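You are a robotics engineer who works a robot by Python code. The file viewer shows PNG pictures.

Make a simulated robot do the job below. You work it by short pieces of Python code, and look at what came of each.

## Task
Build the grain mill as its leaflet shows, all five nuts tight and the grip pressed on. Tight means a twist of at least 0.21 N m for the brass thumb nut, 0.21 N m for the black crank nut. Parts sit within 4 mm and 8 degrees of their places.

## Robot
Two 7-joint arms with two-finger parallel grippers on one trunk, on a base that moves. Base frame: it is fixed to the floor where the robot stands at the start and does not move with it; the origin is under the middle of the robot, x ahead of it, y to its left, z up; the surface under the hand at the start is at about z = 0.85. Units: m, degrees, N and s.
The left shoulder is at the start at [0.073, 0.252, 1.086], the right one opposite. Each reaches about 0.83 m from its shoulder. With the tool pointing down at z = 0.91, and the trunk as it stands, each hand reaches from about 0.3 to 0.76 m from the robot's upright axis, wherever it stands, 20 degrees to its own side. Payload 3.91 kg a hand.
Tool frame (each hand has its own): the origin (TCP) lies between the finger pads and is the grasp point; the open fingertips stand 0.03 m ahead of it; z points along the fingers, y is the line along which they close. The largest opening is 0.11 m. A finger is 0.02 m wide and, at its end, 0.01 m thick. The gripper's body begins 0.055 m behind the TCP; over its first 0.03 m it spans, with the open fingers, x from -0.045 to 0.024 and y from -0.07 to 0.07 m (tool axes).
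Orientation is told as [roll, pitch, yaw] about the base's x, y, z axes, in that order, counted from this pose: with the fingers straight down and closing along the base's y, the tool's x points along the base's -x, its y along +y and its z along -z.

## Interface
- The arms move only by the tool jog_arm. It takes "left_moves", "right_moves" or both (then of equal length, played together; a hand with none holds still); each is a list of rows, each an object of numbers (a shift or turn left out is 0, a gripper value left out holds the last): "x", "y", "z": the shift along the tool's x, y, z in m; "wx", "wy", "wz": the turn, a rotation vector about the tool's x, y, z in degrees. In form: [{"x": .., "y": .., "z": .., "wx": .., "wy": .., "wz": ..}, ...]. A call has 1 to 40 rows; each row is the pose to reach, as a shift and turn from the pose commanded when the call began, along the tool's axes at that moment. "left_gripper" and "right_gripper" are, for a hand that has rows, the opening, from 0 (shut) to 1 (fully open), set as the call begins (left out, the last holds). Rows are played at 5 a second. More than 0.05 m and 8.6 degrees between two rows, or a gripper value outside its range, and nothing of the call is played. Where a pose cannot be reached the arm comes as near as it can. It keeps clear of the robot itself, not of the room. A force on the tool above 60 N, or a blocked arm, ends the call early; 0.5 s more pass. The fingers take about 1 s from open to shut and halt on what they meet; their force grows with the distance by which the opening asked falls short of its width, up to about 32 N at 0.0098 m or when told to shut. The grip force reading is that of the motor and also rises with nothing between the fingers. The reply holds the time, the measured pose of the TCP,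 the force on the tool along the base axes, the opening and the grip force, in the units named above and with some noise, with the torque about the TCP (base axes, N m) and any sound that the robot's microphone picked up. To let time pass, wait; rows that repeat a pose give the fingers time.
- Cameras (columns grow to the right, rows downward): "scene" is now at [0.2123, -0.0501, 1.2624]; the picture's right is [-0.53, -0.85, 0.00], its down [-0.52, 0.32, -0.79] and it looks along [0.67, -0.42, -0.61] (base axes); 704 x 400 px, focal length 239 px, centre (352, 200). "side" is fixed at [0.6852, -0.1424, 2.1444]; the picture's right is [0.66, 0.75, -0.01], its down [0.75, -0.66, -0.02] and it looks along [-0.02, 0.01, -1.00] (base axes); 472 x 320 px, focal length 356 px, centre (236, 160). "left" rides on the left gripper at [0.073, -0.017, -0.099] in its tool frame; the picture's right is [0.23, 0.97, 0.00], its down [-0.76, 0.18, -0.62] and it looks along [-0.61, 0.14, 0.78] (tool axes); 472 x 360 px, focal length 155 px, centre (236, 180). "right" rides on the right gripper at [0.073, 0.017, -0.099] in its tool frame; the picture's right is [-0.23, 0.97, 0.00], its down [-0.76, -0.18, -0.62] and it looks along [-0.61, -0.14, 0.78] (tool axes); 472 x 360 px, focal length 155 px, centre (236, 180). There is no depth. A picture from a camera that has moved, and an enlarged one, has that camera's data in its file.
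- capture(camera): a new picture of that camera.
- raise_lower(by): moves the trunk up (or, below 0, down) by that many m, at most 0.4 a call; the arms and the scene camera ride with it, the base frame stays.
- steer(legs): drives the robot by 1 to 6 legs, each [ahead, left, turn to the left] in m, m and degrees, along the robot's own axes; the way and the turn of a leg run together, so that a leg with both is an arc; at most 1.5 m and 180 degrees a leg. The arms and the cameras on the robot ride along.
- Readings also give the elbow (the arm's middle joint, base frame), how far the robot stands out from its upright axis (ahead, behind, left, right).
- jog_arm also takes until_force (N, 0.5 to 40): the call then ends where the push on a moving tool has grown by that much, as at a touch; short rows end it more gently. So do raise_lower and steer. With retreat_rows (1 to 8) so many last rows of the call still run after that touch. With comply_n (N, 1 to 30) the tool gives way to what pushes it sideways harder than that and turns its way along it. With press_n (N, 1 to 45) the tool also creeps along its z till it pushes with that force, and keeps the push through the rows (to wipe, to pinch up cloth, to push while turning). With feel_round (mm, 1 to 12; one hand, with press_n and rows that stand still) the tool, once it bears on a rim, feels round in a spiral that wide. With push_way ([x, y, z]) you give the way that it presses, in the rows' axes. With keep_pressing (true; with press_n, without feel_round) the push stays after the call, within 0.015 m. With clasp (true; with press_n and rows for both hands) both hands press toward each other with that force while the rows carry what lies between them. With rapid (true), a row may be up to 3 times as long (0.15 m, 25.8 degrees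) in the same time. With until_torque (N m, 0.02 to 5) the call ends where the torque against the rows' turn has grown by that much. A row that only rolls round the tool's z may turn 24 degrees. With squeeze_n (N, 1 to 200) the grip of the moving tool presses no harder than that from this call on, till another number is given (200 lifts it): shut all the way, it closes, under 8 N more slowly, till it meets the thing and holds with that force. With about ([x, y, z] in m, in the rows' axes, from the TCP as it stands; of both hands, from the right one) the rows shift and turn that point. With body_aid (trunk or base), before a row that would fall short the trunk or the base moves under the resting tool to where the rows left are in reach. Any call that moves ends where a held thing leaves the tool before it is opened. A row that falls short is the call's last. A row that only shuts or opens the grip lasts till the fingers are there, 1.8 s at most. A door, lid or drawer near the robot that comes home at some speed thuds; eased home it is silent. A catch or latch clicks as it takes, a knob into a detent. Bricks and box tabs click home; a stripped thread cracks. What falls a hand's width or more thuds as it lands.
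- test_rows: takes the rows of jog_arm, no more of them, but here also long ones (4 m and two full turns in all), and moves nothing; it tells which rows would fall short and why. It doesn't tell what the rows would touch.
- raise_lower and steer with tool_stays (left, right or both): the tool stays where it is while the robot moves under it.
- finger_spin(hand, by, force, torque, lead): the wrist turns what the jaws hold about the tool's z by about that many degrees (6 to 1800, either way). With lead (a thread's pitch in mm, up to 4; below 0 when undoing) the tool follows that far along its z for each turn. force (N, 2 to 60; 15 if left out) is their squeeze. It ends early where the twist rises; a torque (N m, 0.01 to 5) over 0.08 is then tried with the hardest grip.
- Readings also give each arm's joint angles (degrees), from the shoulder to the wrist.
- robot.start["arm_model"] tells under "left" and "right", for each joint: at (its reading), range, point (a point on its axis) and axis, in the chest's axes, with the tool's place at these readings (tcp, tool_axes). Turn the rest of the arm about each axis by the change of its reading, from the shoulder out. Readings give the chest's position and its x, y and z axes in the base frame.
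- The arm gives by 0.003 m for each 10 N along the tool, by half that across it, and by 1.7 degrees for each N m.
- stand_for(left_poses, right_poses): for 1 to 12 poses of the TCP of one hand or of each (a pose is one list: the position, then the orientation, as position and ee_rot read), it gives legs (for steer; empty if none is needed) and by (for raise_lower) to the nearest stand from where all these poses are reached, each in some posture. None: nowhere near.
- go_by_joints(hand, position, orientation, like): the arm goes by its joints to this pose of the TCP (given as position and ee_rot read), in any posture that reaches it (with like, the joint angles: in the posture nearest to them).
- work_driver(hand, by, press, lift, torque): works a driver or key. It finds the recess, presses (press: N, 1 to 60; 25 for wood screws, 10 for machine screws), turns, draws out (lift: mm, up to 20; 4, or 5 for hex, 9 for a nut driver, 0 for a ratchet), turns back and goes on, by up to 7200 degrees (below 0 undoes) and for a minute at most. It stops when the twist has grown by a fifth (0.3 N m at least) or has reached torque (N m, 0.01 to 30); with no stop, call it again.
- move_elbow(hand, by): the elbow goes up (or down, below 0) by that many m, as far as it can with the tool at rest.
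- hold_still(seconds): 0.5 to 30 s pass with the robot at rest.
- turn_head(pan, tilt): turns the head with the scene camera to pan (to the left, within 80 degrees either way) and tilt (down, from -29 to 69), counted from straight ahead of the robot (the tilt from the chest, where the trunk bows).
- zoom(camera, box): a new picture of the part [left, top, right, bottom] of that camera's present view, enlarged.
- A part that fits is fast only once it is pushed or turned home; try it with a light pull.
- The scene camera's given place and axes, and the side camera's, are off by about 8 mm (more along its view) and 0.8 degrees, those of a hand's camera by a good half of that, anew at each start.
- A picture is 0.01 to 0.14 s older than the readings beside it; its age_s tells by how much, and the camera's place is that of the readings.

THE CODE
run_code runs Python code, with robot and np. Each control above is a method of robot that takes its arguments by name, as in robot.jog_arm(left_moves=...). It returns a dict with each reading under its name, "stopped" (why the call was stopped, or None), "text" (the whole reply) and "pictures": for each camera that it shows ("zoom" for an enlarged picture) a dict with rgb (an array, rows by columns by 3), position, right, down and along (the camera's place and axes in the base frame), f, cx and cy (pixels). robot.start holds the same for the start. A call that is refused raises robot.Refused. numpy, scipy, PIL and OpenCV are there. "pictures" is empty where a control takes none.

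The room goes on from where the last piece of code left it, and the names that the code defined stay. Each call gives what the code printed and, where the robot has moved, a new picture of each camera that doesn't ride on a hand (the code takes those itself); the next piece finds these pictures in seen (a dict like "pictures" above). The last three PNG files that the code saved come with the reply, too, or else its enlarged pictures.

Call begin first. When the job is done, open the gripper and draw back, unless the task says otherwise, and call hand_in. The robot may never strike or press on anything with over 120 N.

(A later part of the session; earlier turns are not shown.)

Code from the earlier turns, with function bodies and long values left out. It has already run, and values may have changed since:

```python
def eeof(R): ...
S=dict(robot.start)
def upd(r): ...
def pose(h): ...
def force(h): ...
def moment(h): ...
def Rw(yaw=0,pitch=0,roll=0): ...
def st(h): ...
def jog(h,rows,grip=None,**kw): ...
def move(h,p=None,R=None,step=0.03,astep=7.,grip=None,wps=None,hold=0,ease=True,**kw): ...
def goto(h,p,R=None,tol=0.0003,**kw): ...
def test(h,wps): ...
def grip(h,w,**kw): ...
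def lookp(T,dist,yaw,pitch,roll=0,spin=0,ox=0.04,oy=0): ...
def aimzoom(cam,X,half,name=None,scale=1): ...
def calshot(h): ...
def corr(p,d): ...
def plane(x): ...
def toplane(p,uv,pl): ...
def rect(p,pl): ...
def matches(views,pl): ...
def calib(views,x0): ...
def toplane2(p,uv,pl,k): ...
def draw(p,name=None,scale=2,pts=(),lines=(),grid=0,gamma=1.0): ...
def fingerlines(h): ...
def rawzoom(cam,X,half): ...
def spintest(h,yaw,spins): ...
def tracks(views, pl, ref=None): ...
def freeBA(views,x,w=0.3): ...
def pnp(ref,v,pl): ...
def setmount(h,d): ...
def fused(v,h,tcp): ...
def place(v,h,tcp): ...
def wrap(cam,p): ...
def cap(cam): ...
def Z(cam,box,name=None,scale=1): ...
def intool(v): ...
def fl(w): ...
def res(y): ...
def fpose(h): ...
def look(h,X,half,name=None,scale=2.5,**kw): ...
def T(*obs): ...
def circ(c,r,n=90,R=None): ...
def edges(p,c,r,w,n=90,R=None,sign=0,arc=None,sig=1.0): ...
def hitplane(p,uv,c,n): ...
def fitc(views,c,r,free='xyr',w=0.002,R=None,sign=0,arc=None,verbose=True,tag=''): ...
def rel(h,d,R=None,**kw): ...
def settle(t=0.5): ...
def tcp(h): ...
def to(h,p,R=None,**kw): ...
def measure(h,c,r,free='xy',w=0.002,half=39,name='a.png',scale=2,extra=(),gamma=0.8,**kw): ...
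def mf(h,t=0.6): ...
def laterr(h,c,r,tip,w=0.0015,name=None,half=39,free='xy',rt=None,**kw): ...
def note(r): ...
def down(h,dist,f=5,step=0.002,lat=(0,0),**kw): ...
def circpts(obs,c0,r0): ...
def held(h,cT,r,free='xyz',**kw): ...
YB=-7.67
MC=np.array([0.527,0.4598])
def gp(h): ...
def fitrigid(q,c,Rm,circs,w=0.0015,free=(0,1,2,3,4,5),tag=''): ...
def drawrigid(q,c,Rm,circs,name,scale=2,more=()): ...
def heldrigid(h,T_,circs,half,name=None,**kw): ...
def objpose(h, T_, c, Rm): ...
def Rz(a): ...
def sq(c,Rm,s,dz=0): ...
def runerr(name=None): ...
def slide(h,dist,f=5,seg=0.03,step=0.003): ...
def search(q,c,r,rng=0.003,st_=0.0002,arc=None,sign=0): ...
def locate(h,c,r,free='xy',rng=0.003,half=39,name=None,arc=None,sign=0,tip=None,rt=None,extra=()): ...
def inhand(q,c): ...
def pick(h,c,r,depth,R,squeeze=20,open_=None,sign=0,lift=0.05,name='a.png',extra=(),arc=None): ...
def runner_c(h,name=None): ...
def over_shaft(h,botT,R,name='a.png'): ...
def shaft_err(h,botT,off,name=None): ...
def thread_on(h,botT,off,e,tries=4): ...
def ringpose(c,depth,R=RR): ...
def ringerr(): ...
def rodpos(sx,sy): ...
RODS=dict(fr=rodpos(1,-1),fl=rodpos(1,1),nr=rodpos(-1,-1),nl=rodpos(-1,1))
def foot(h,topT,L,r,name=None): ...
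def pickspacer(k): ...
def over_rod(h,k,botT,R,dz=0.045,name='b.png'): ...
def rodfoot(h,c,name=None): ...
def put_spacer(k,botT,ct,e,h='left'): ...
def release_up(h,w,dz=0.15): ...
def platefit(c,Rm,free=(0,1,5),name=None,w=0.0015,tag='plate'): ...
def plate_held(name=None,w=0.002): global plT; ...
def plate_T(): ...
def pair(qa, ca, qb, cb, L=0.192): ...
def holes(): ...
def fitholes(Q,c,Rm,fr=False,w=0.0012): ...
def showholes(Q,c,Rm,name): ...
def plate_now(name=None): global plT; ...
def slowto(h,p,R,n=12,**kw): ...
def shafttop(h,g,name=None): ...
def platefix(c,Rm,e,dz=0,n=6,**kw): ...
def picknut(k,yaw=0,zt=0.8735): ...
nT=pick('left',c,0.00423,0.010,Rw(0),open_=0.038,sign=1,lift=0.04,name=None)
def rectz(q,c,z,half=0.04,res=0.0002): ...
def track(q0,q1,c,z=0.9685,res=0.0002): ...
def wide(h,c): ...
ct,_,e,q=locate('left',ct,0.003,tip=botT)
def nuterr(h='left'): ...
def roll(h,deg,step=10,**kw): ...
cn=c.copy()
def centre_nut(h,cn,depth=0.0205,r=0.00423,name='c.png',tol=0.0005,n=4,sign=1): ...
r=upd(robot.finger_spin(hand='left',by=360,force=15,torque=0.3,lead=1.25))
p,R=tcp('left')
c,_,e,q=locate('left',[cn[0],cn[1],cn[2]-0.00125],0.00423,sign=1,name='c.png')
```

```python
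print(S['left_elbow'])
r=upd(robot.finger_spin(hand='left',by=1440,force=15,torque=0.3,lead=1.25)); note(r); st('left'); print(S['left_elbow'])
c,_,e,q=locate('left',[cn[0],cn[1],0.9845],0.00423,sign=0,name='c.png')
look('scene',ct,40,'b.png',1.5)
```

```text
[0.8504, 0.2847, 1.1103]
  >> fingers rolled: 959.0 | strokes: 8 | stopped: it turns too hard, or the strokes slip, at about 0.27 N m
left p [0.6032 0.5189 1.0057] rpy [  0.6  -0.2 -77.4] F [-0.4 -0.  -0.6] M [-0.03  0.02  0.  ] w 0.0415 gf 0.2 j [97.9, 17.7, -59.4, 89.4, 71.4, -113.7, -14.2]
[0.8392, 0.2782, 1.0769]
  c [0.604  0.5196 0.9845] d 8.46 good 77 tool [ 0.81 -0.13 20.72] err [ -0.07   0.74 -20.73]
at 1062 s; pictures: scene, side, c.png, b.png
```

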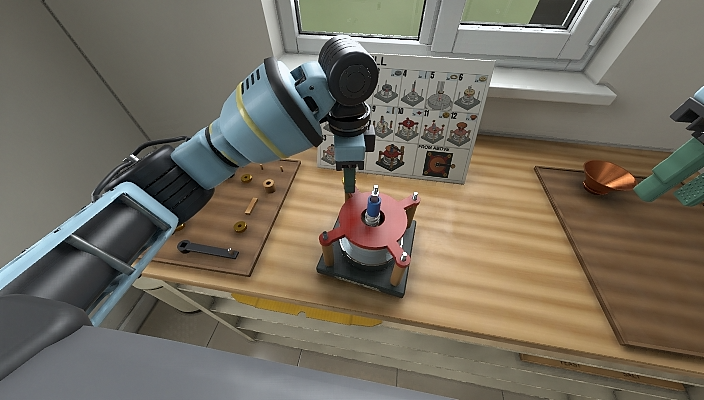

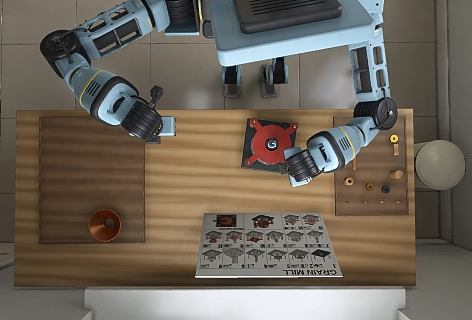

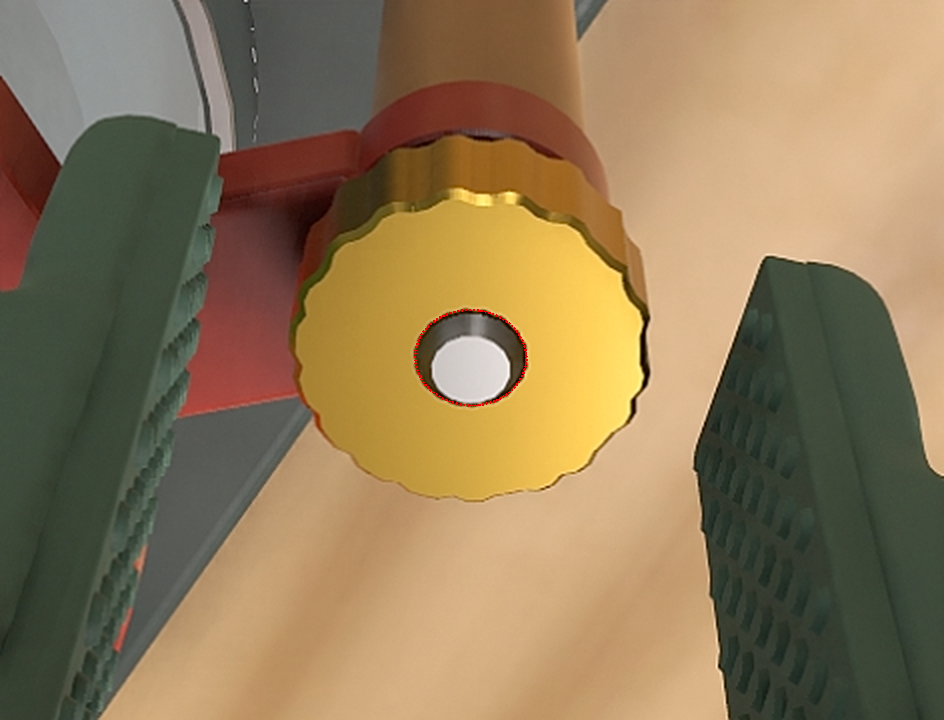

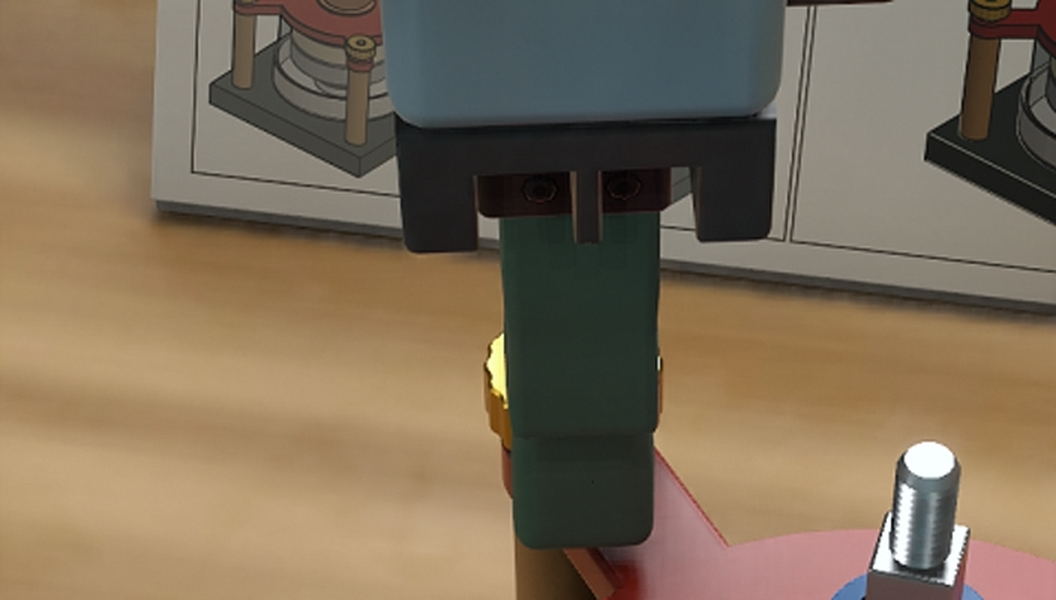

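```python
def mz(h,n=6):
    v=[]
    for i in range(n):
        upd(robot.hold_still(seconds=0.5)); v.append(moment(h))
    return np.mean(v,0)
rel('left',[e[0]*0.8,e[1]*0.8,-0.0015]); settle()
m0=mz('left',4); print('m0',m0)
grip('left',0,squeeze_n=200); settle(); st('left'); print(mz('left',3))
for i in range(6):
    r=jog('left',[dict(wz=1.0),dict(wz=2.0)]); m=mz('left',3); print(i,eeof(pose('left')[1]).round(1),m.round(3),force('left').round(1),S['left_gripper_width'])
    if abs(m[2]-m0[2])>0.28: break
c,_,e,q=locate('left',[cn[0],cn[1],0.9845],0.00423,sign=0,name='c.png')
```

```text
m0 [ 0.0129 -0.0186 -0.005 ]
left p [0.6033 0.5194 1.0032] rpy [  0.7  -0.1 -77.2] F [-0.5  0.5  0. ] M [0.02 0.01 0.12] w 0.0255 gf 31.7 j [99.0, 18.5, -61.0, 89.6, 72.8, -112.5, -13.6]
[-0.0041 -0.0257  0.1033]
0 [  0.6  -0.3 -79.2] [-0.025 -0.022  0.137] [0.7 0.5 0.2] 0.0255
1 [  0.6  -0.4 -81.3] [-0.012 -0.006  0.177] [-0.2  0.9  2.4] 0.0255
2 [  1.   -0.3 -83. ] [ 0.008 -0.055  0.173] [-1.7  3.7  4.2] 0.0255
3 [  0.8  -0.3 -84.9] [0.006 0.018 0.147] [-0.3  1.2  2.6] 0.0254
4 [  0.8  -0.5 -87. ] [-0.007  0.034  0.177] [-0.1  1.2  2.2] 0.0254
5 [  0.8  -0.3 -89.1] [-0.009  0.01   0.173] [-2.1  0.8  3.5] 0.0254
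  c [0.6037 0.5196 0.9845] d 8.46 good 76 tool [ 0.2  -0.21 18.68] err [  0.05   0.09 -18.68]
at 1081 s; pictures: scene, side, c.png
```

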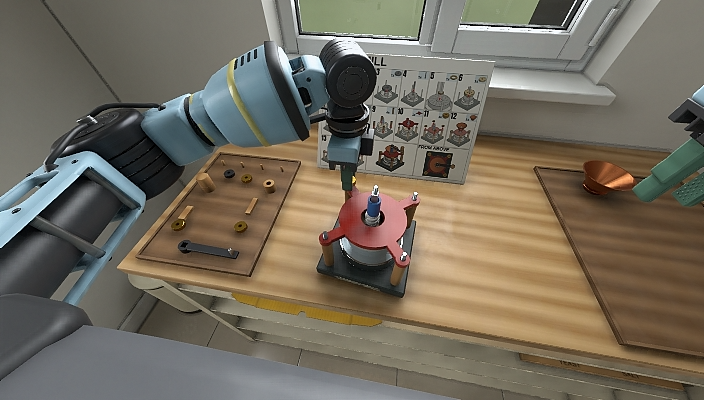

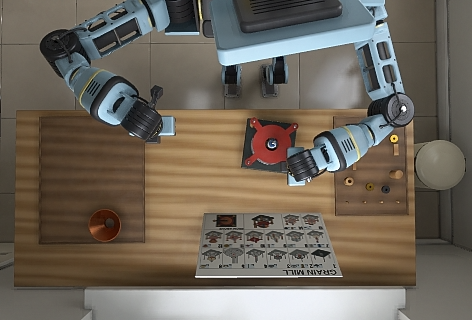

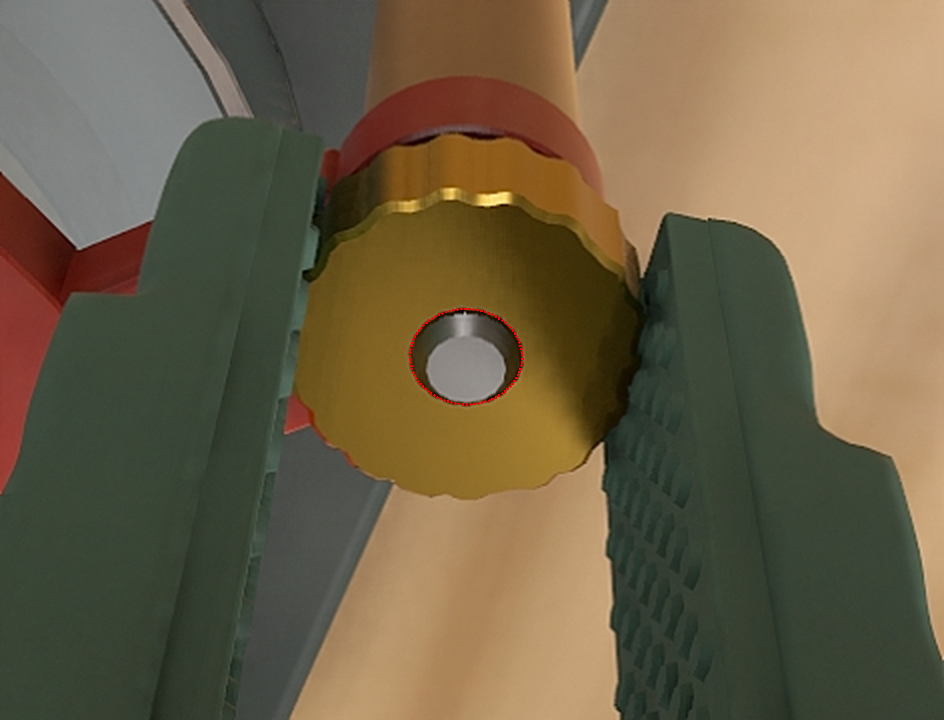

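```python
def tighten_steps(h,target=0.29,step=5.,nmax=10,m0=0.0):
    out=[]
    for i in range(nmax):
        r=jog(h,[dict(wz=step*(j+1)/3) for j in range(3)]); ma=moment(h)[2]; m=mz(h,2)
        out.append(m[2]-m0)
        print(i,'yaw',eeof(pose(h)[1])[2].round(1),'Mz now',round(ma,2),'rest',m.round(3),'F',force(h).round(1),'w',S[h+'_gripper_width'])
        if m[2]-m0>target: break
    return out
tighten_steps('left',nmax=8)
c,_,e,q=locate('left',[cn[0],cn[1],0.9845],0.00423,sign=0,name='c.png')
look('scene',[*MC,0.93],100,'b.png',1.5)
```

```text
0 yaw -94.2 Mz now 0.28 rest [0.04  0.022 0.16 ] F [3.1 1.3 0.1] w 0.0254
1 yaw -99.1 Mz now 0.34 rest [-0.021  0.001  0.185] F [-0.3  1.2  0. ] w 0.0254
2 yaw -103.8 Mz now 0.41 rest [-0.001  0.032  0.185] F [-0.4  0.9 -0.1] w 0.0254
3 yaw -108.9 Mz now 0.49 rest [-0.017  0.012  0.225] F [0.4 1.7 0.2] w 0.0254
4 yaw -114.0 Mz now 0.47 rest [-0.011 -0.01   0.225] F [-1.   2.3 -1.5] w 0.0254
5 yaw -119.2 Mz now 0.41 rest [-0.033  0.031  0.23 ] F [ 0.1 -0.2 -0.2] w 0.0254
6 yaw -123.9 Mz now 0.48 rest [0.002 0.028 0.2  ] F [ 0.9  0.4 -0.4] w 0.0254
7 yaw -129.1 Mz now 0.45 rest [-0.006  0.015  0.235] F [-1.2  2.7 -3.4] w 0.0255
  c [0.6042 0.5198 0.9845] d 8.46 good 72 tool [ 0.07 -0.2  19.06] err [  0.09   0.13 -19.06]
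at 1097 s; pictures: scene, side, c.png, b.png
```

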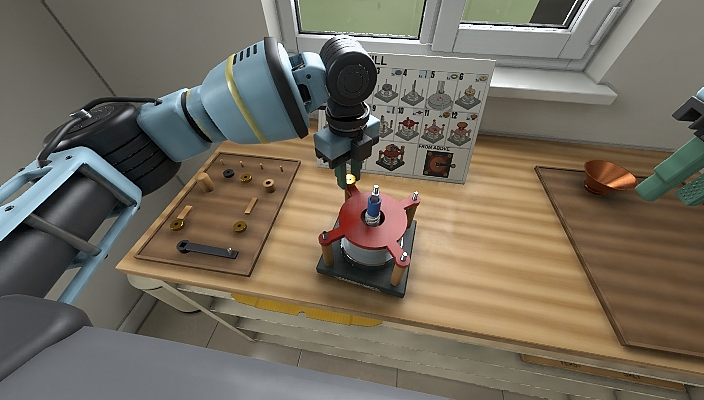

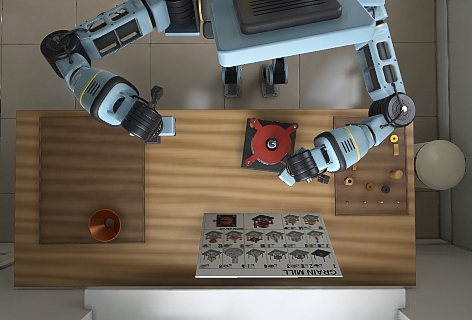

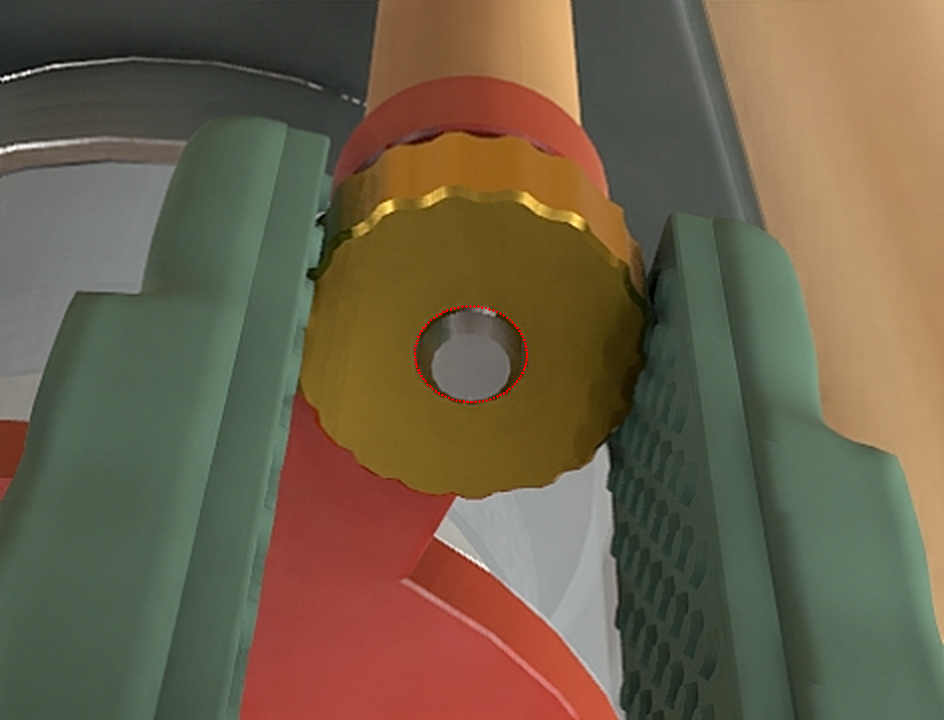

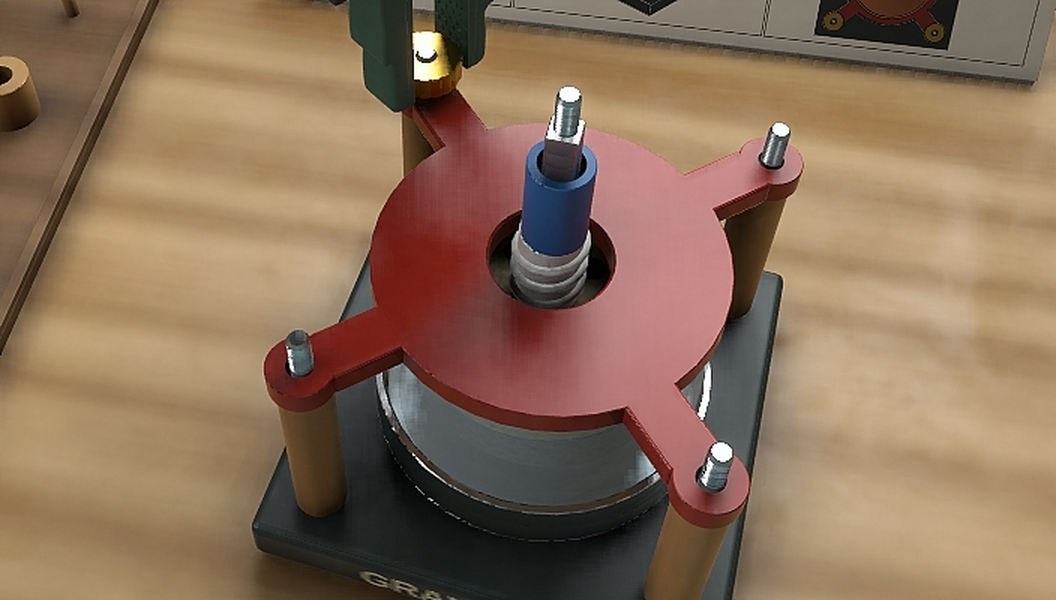

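```python
grip('left',0.040); settle()
rel('left',[0,0,0.05],step=0.015); 
p,_=pose('left'); move('left',[p[0],p[1]+0.03,1.13],Rw(-60),astep=8); 
move('left',[0.60,0.66,1.12],Rw(0),astep=8); st('left'); print(S['left_elbow'])
c=picknut('nutD'); st('left')
c,_,e,q=locate('left',c,0.00423,sign=1,name='a.png')
look('scene',[0.6,0.83,0.87],100,'b.png',1.5)
```

```text
left p [0.5974 0.6601 1.1198] rpy [0.2 0.3 0.1] F [-0.3 -0.6 -0.8] M [-0.04  0.    0.01] w 0.0404 gf 0.1 j [128.6, 40.7, -83.9, 91.4, 101.4, -105.0, 52.8]
[0.8751, 0.3985, 1.2269]
left p [0.6743 0.8201 0.9359] rpy [-0.2 -0.2  0.2] F [-0.2 -0.2 -0.6] M [-0.01  0.02  0.01] w 0.0404 gf 0.1 j [109.3, 47.6, -86.6, 70.0, 86.9, -88.1, 22.6]
  c [0.6751 0.8182 0.8735] d 8.46 good 89 tool [-1.   -1.64 62.74] err [  1.2   -1.86 -62.73]
at 1109 s; pictures: scene, side, a.png, b.png
```

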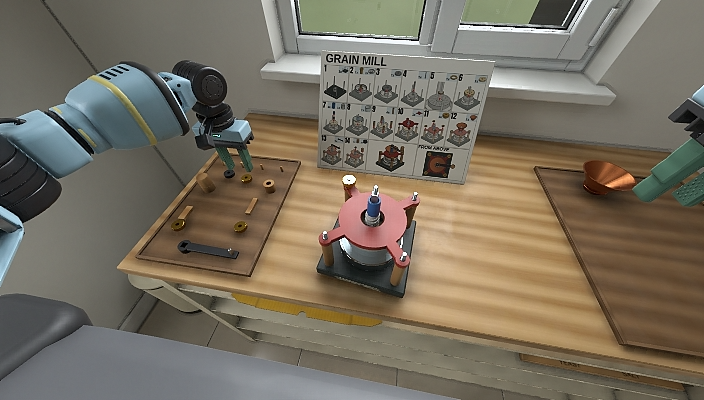

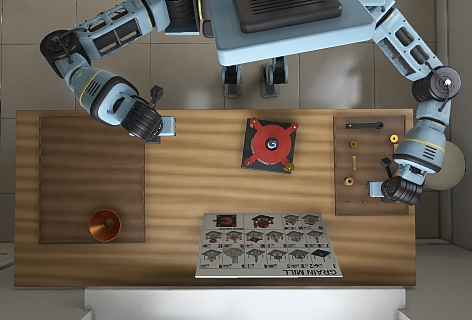

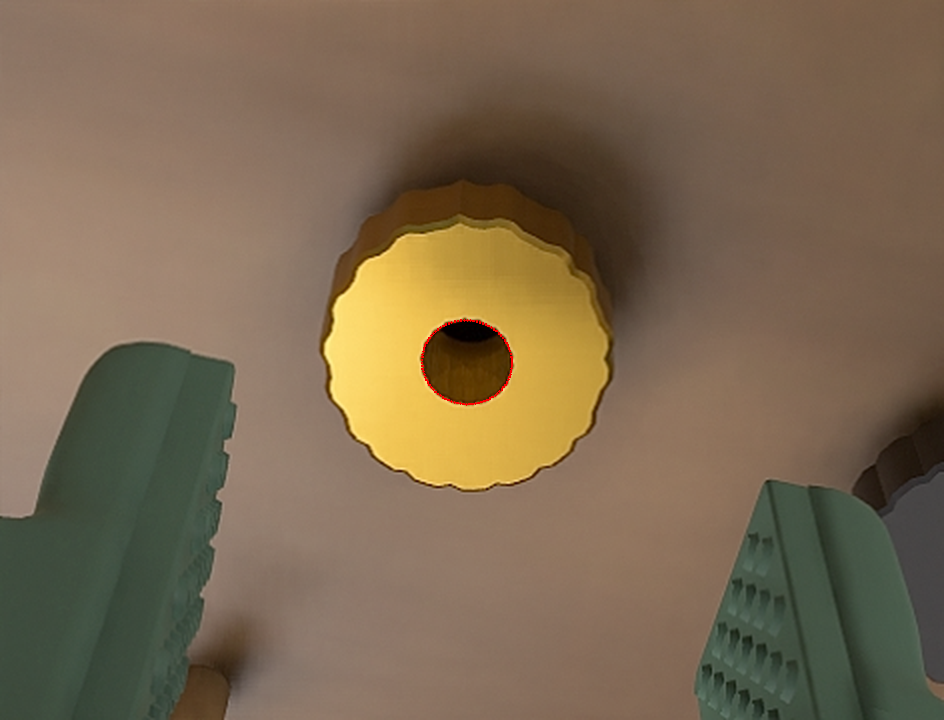

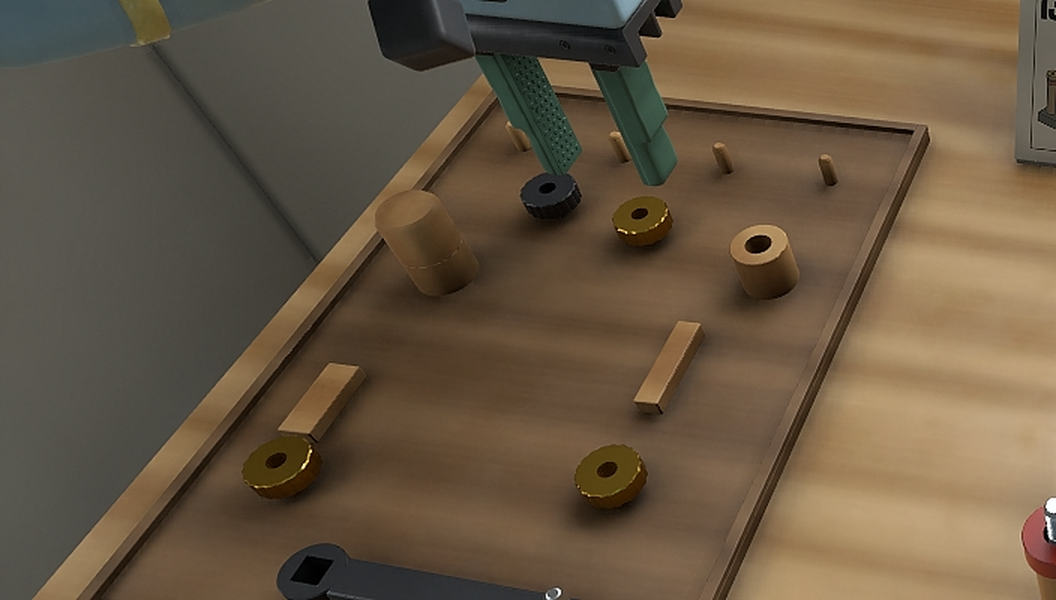

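```python
nT=pick('left',c,0.00423,0.010,Rw(0),open_=0.038,sign=1,lift=0.04,name='a.png')
botT=nT+[0,0,0.0155]
for kk in RODS: RODS[kk][2]=0.9845
p,_=pose('left'); move('left',[p[0],p[1],1.08],Rw(0))
k='nl'
print(test('left',[(RODS[k]+[0,0,0.09],Rw(YB)),(RODS[k]+[0,0,0.02],Rw(YB))]))
move('left',[0.50,0.62,1.09],Rw(YB))
ct,e=over_rod('left',k,botT,Rw(YB),dz=0.032,name='b.png')
```

```text
c [0.6751 0.8182 0.8735] d 8.46 good 90 tool [-1.   -1.65 62.74] err [  1.2   -1.86 -62.73]
  c [0.6762 0.8177 0.8735] d 8.46 good 86 tool [ 0.69 -0.42 35.38] err [ -0.57  -0.58 -35.38]
   down: stopped False tcp [0.6748 0.8178 0.893 ] F [-0.1  0.3  0. ] M [-0.01  0.02 -0.02]
  c [0.6752 0.818  0.8735] d 8.46 good 88 tool [-0.34  0.27 19.49] err [  0.41   0.2  -19.49]
left p [0.6739 0.8182 0.8933] rpy [-0.2 -0.2  0.3] F [ 0.2 -0.8  0.6] M [-0.01  0.02  0.03] w 0.0272 gf 17.7 j [104.8, 46.6, -86.6, 68.5, 85.2, -83.8, 22.2]
  c [0.6752 0.8175 0.8735] d 8.46 good 86 tool [-0.32 -0.13 19.49] err [  0.38  -0.2  -19.49]
  c [0.6771 0.8171 0.9126] d 8.46 good 82 tool [-0.35 -0.12 19.49] err [  0.41  -0.18 -19.49]
left p [0.6761 0.8174 0.9314] rpy [-0.2 -0.2  0.3] F [ 0.5 -0.3 -1.1] M [-0.   -0.01  0.01] w 0.0272 gf 17.9 j [109.0, 47.1, -87.1, 69.5, 87.0, -87.4, 22.6]
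every row is in reach
left p [0.4711 0.5357 1.0507] rpy [-0.2  0.4 -7.6] F [ 0.1 -0.3  0. ] M [-0.04 -0.02  0.  ] w 0.0272 gf 17.8 j [122.0, 32.9, -82.6, 119.0, 101.2, -96.7, 79.5]
  c [0.4705 0.5367 0.9845] d 6.00 good 90 tool [ 0.48  0.42 66.81] err [ -0.91   0.56 -31.81]
at 1124 s; pictures: scene, side, a.png, b.png
```

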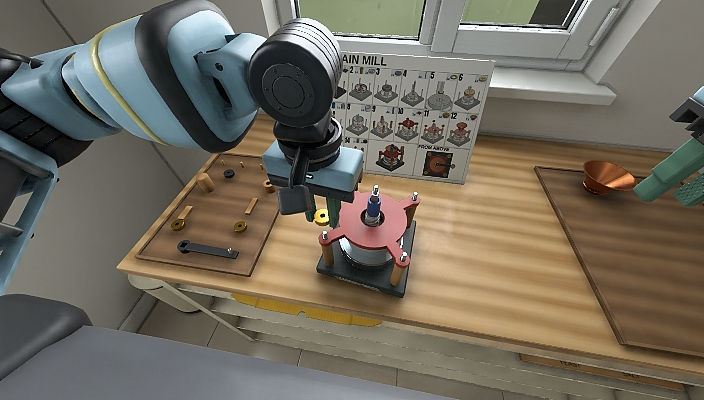

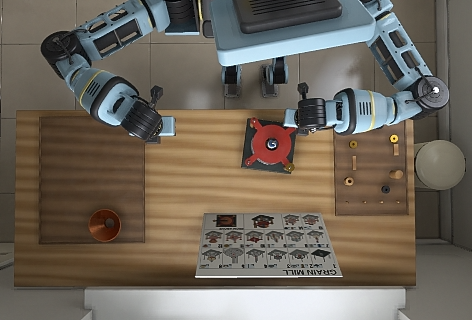

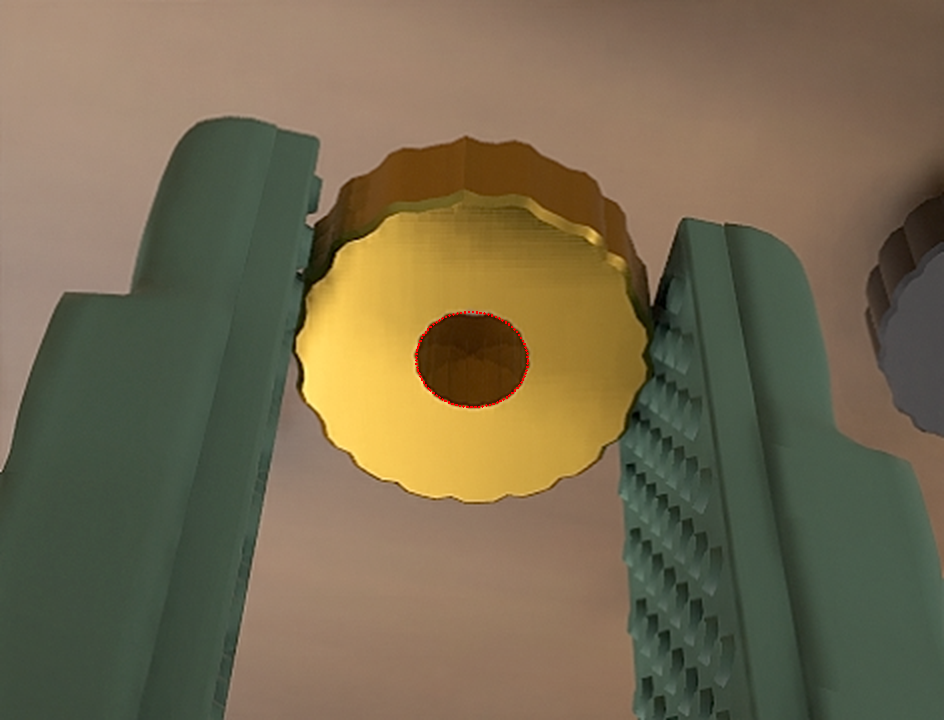

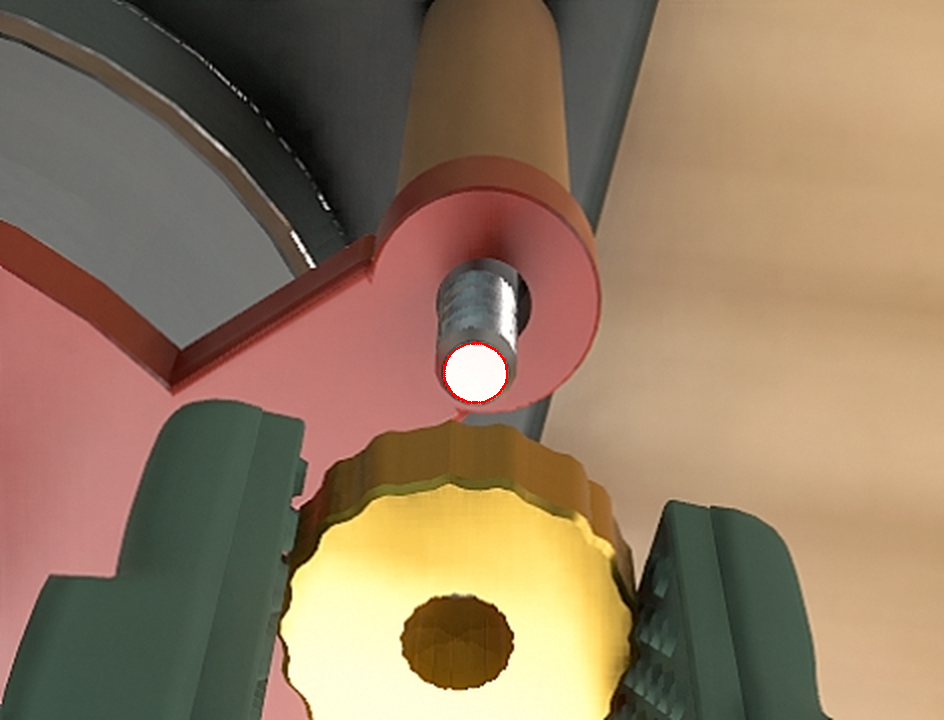

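```python
Q0=wide('left',ct)
rel('left',[e[0],e[1],e[2]+0.004],Rw(YB),step=0.008); settle()
e,im,q=nuterr('left')
for i in range(3):
    if np.hypot(*e[:2])<0.0008: break
    rel('left',[e[0]*0.85,e[1]*0.85,0]); settle(); e,im,q=nuterr('left')
print(type(im), getattr(im,'size',None))
draw(q,'a.png',2)
look('scene',ct,40,'b.png',1.5)
```

```text
shift [-1.2  0.8  0. ] err [-1.37  0.63 -5.54]
   shift [-3.2  3.2  0. ] err [-1.77  2.67 -5.65]
   shift [-3.2 -3.2  0. ] err [ 0.   -6.5  -5.75]
   shift [-3.  -3.2  0. ] err [-0.2  -1.13 -5.63]
<class 'numpy.ndarray'> 320000
at 1129 s; pictures: scene, side, a.png, b.png
```

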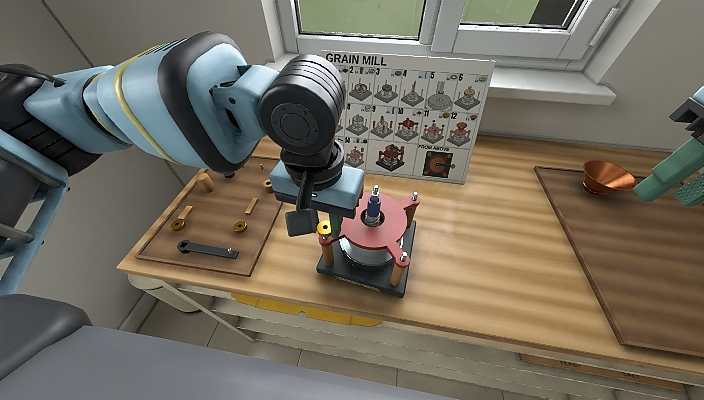

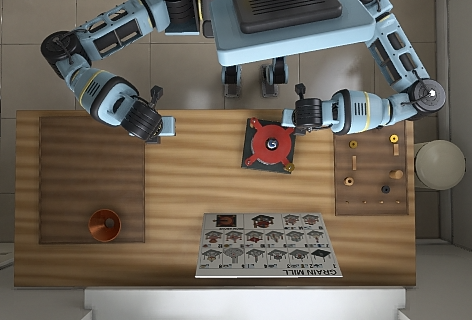

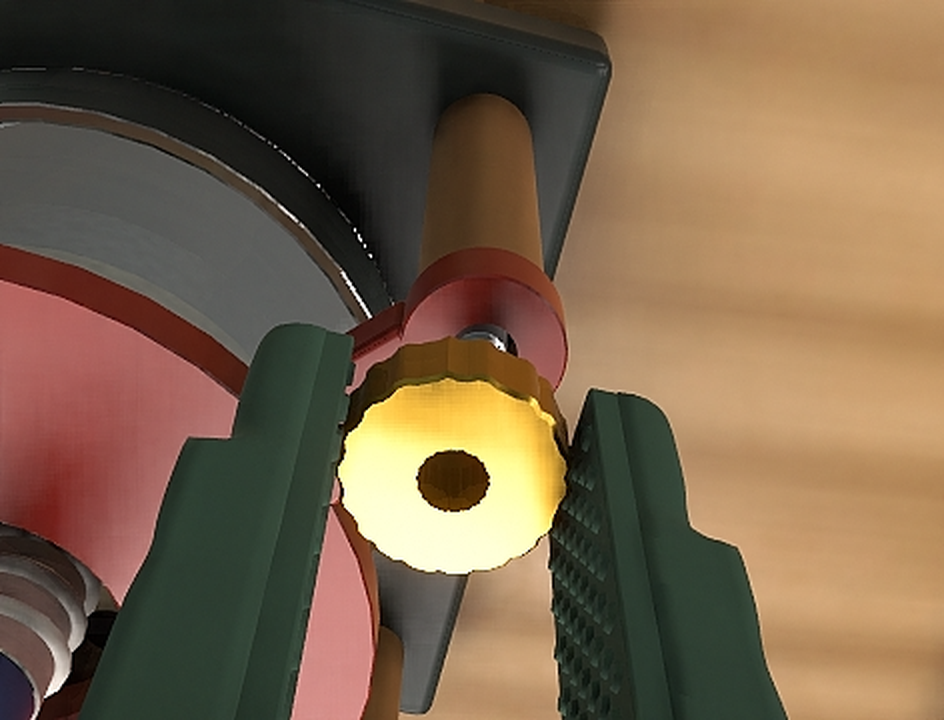

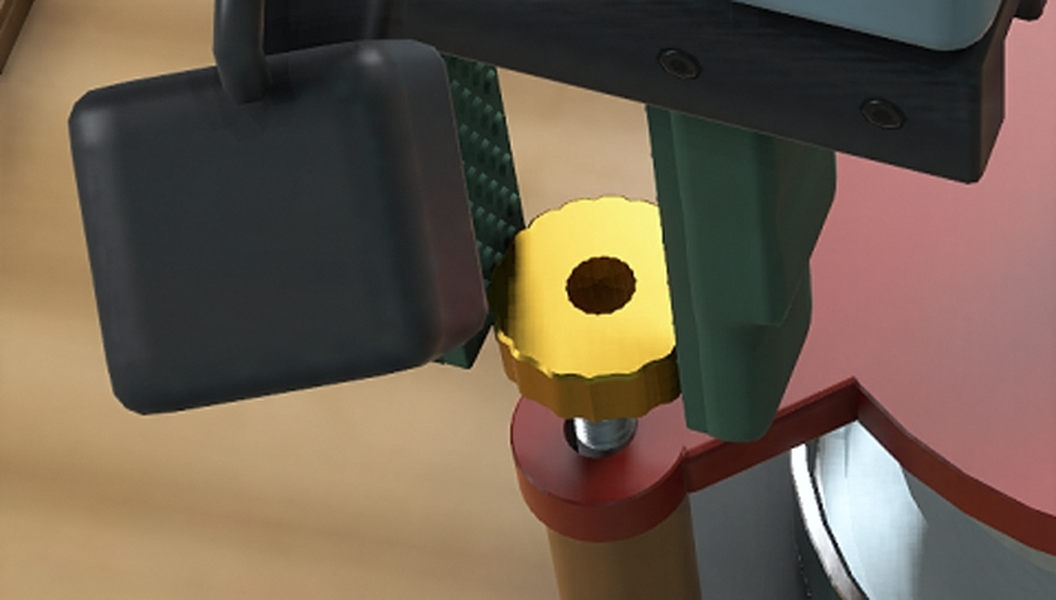

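```python
p,R=tcp('left'); print((ct-(p+R@botT))*1000)
```

```text
[ 2.8016  2.0738 -5.6251]
at 1129 s; pictures: none, as the robot has not moved
```

```python
ce,re_=fitc(Q0,np.r_[ct[:2]+[0,0.001],0.9685],0.012,'xyr',w=0.002,arc=[(40,260)])
draw(Q0,'a.png',2,lines=[circ(ce,re_)])
q=look('left',ce,39)
c1=search(q,ce,re_,0.003,arc=[(90,240)]); c1,_=fitc(q,c1,re_,'xy',w=0.0007,arc=[(90,240)])
p,R=q['tcp']; print((c1-ce)*1000,(ct+c1-ce-(p+R@botT))*1000)
draw(q,'b.png',2,lines=[circ(c1,re_)])
```

```text
c [0.4703 0.5374 0.9685] d 23.58 n 56 in 0.95 med 0.05
 c [0.4695 0.5385 0.9685] d 23.58 n 38 in 1.00 med 0.09
[-0.8411  1.19    0.    ] [ 1.9606  3.2639 -5.6251]
at 1129 s; pictures: a.png, b.png
```

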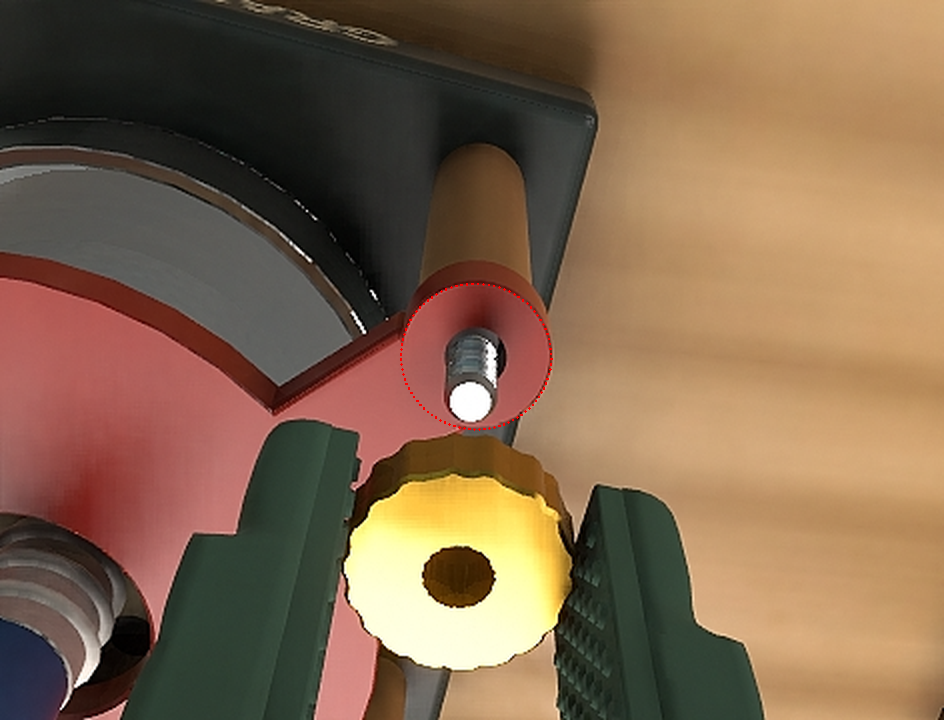

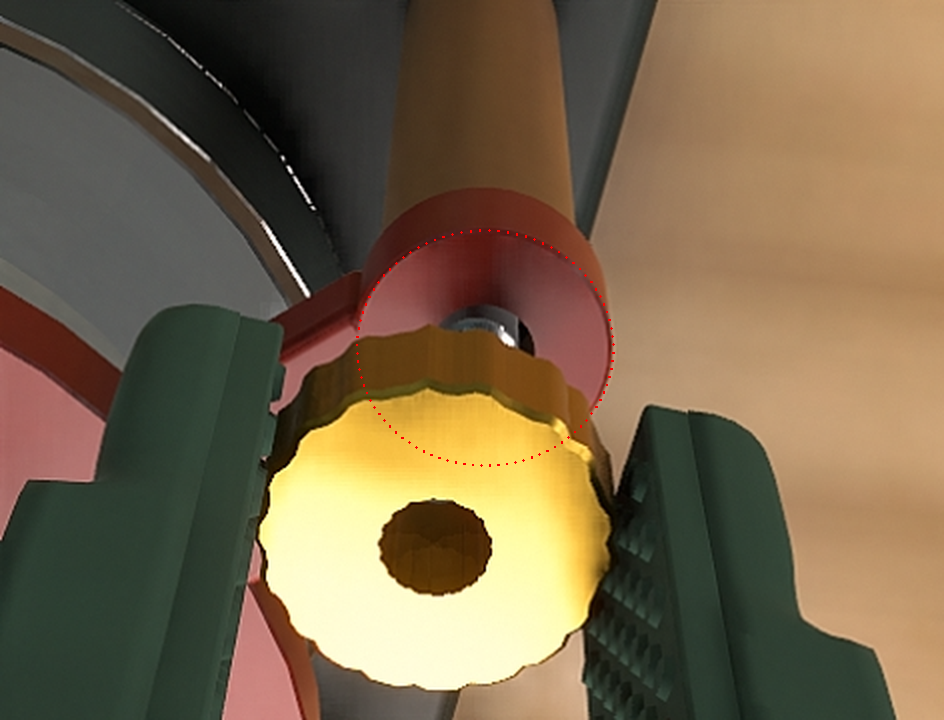

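```python
def earerr(h,arc=[(100,235)],name='a.png'):
    q=look(h,ce,39); c1=search(q,ce,re_,0.003,arc=arc); c1,_=fitc(q,c1,re_,'xy',w=0.0007,arc=arc,verbose=False)
    p,R=q['tcp']; e=ct+c1-ce-(p+R@botT); print('   shift',((c1-ce)*1000).round(1),'err',(e*1000).round(2))
    if name: draw(q,name,2,lines=[circ(c1,re_)])
    return e
e=earerr('left')
for i in range(4):
    if np.hypot(*e[:2])<0.0008: break
    rel('left',[e[0]*0.85,e[1]*0.85,0]); settle(); e=earerr('left')
if np.hypot(*e[:2])<0.0011:
    r,p,F=down('left',-e[2]+0.0125,2.5,step=0.001,lat=e[:2]*0.8)
    print('nut top z',p[2]-nT[2])
    p,R=tcp('left'); c,_,e,q=locate('left',p+R@nT,0.00423,sign=1,name='c.png')
look('scene',ct,40,'b.png',1.5)
```

```text
shift [-0.8  1.2  0. ] err [ 1.97  3.28 -5.63]
   shift [-1.4 -1.1  0. ] err [-0.2   0.68 -4.63]
  >> stopped in row 18 (left hand): force
   down: stopped True tcp [0.4682 0.5363 1.0078] F [-0.1 -0.3 -0.1] M [-0.03  0.02 -0.04]
nut top z 0.9883350400927322
  c [0.4682 0.5361 0.9883] d 8.46 good 70 tool [ 0.02 -0.19 19.49] err [  0.02  -0.2  -19.49]
at 1135 s; pictures: scene, side, a.png, c.png, b.png
```

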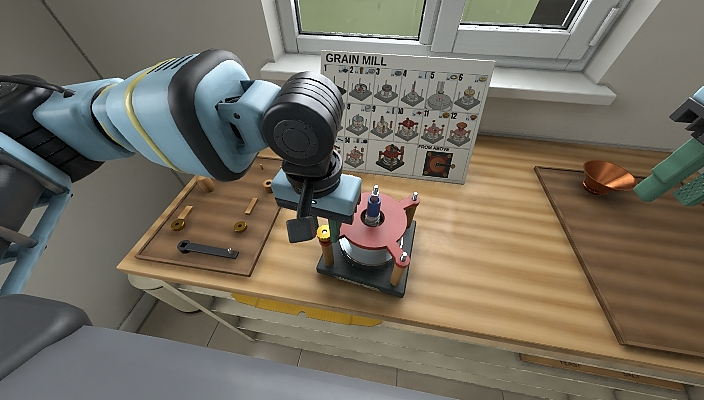

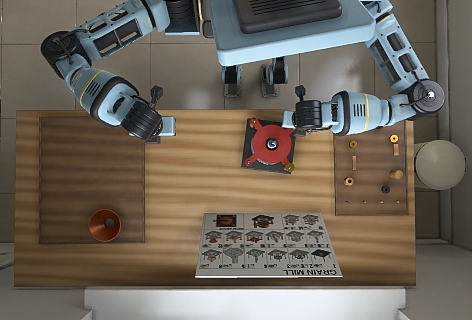

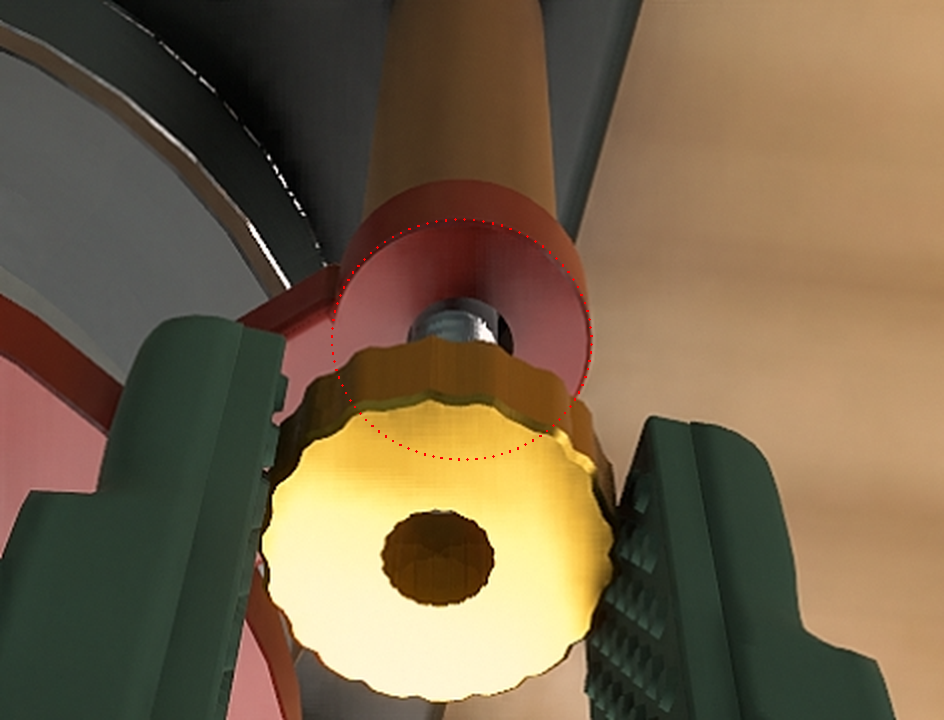

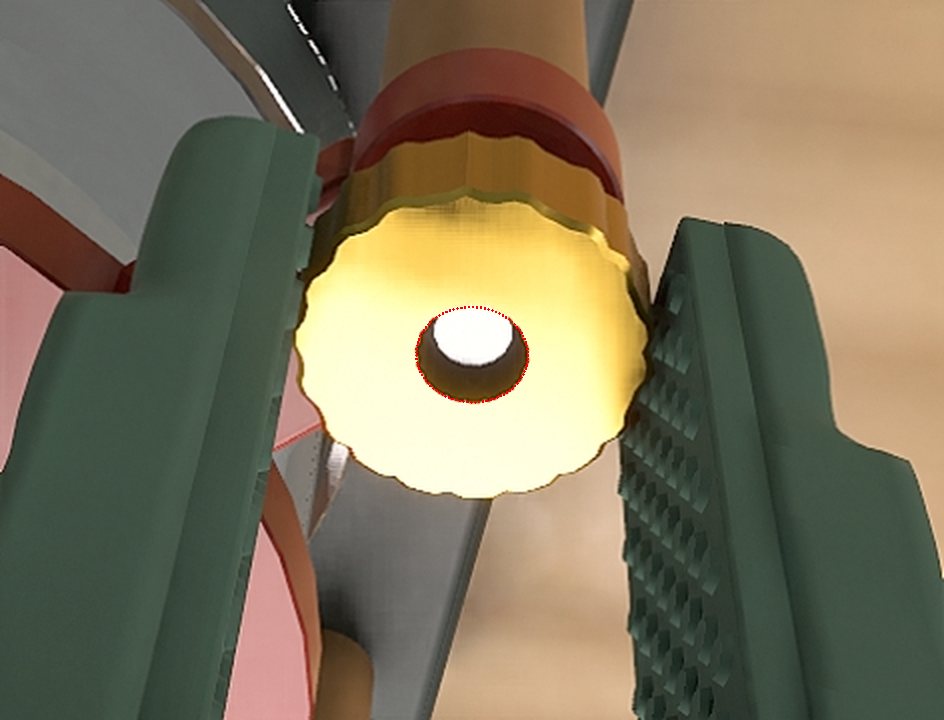

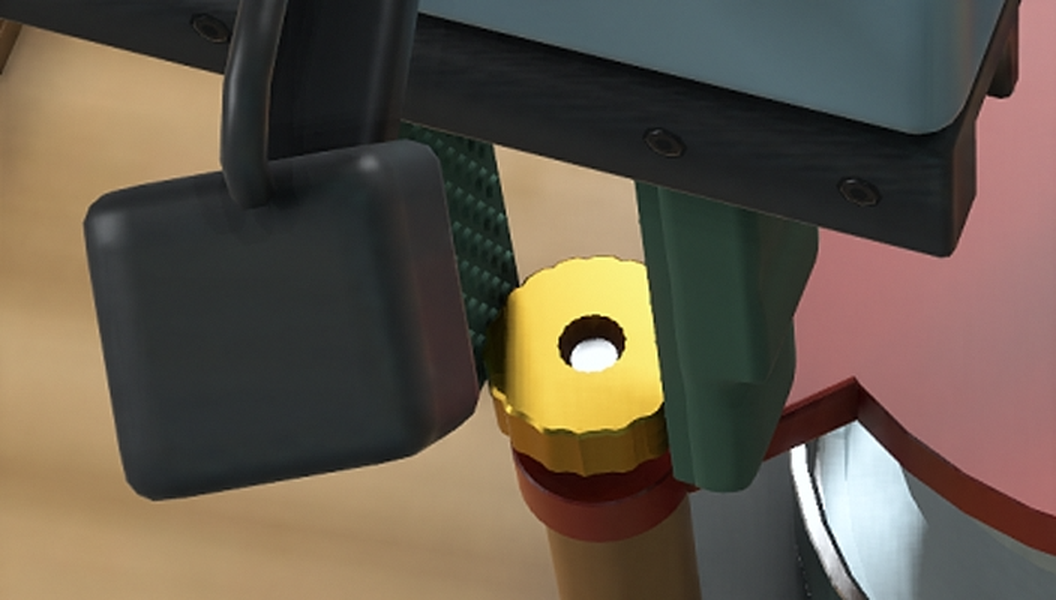

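```python
def start_thread(h):
    for i in range(2):
        r=roll(h,60,press_n=3,until_torque=0.15); print('  roll',tcp(h)[0],mf(h,0.5).round(1),moment(h).round(2))
        if r['stopped']: break
    p,R=tcp(h); c=p+R@nT
    grip(h,0.037); settle()
    move(h,[c[0],c[1],c[2]+0.020],Rw(0),astep=8); settle()
    return centre_nut(h,c,depth=0.020,tol=0.0007)
cn,e=start_thread('left'); st('left'); print(S['left_elbow'],S["left joints allow a turn about the tool's z of"])
r=upd(robot.finger_spin(hand='left',by=1620,force=15,torque=0.33,lead=1.25)); note(r); st('left'); print(S['left_elbow'])
c,_,e,q=locate('left',[cn[0],cn[1],0.9840],0.00423,sign=0,name='c.png')
look('scene',ct,40,'b.png',1.5)
```

```text
roll [0.469  0.5365 1.0084] [-0.8  2.9  2.9] [ 0.05 -0.02  0.  ]
  roll [0.4694 0.5375 1.0087] [1.7 3.4 2.9] [ 0.   -0.04  0.  ]
  c [0.4683 0.5367 0.9893] d 8.46 good 67 tool [ 0.05  0.08 20.01] err [ -0.04   0.15 -20.01]
left p [0.4677 0.5359 1.0094] rpy [0.2 0.  0.1] F [ 0.4 -0.  -0.7] M [ 0.03 -0.   -0.03] w 0.0368 gf 0.0 j [114.1, 32.9, -81.6, 120.9, 93.7, -97.4, 88.1]
[0.8748, 0.3489, 1.1583] [260.0, -80.0]
  >> fingers rolled: 1320.0 | strokes: 8
left p [0.469  0.5367 1.0042] rpy [  0.1   0.1 119.6] F [-0.1 -0.1 -0.7] M [-0.02 -0.02 -0.03] w 0.0424 gf 0.1 j [98.7, 29.4, -65.2, 121.0, 86.1, -111.3, -152.4]
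[0.8632, 0.3393, 1.0845]
  c [0.4697 0.536  0.984 ] d 8.46 good 83 tool [ 0.94 -0.25 20.38] err [  0.68  -0.72 -20.38]
at 1213 s; pictures: scene, side, c.png, b.png
```

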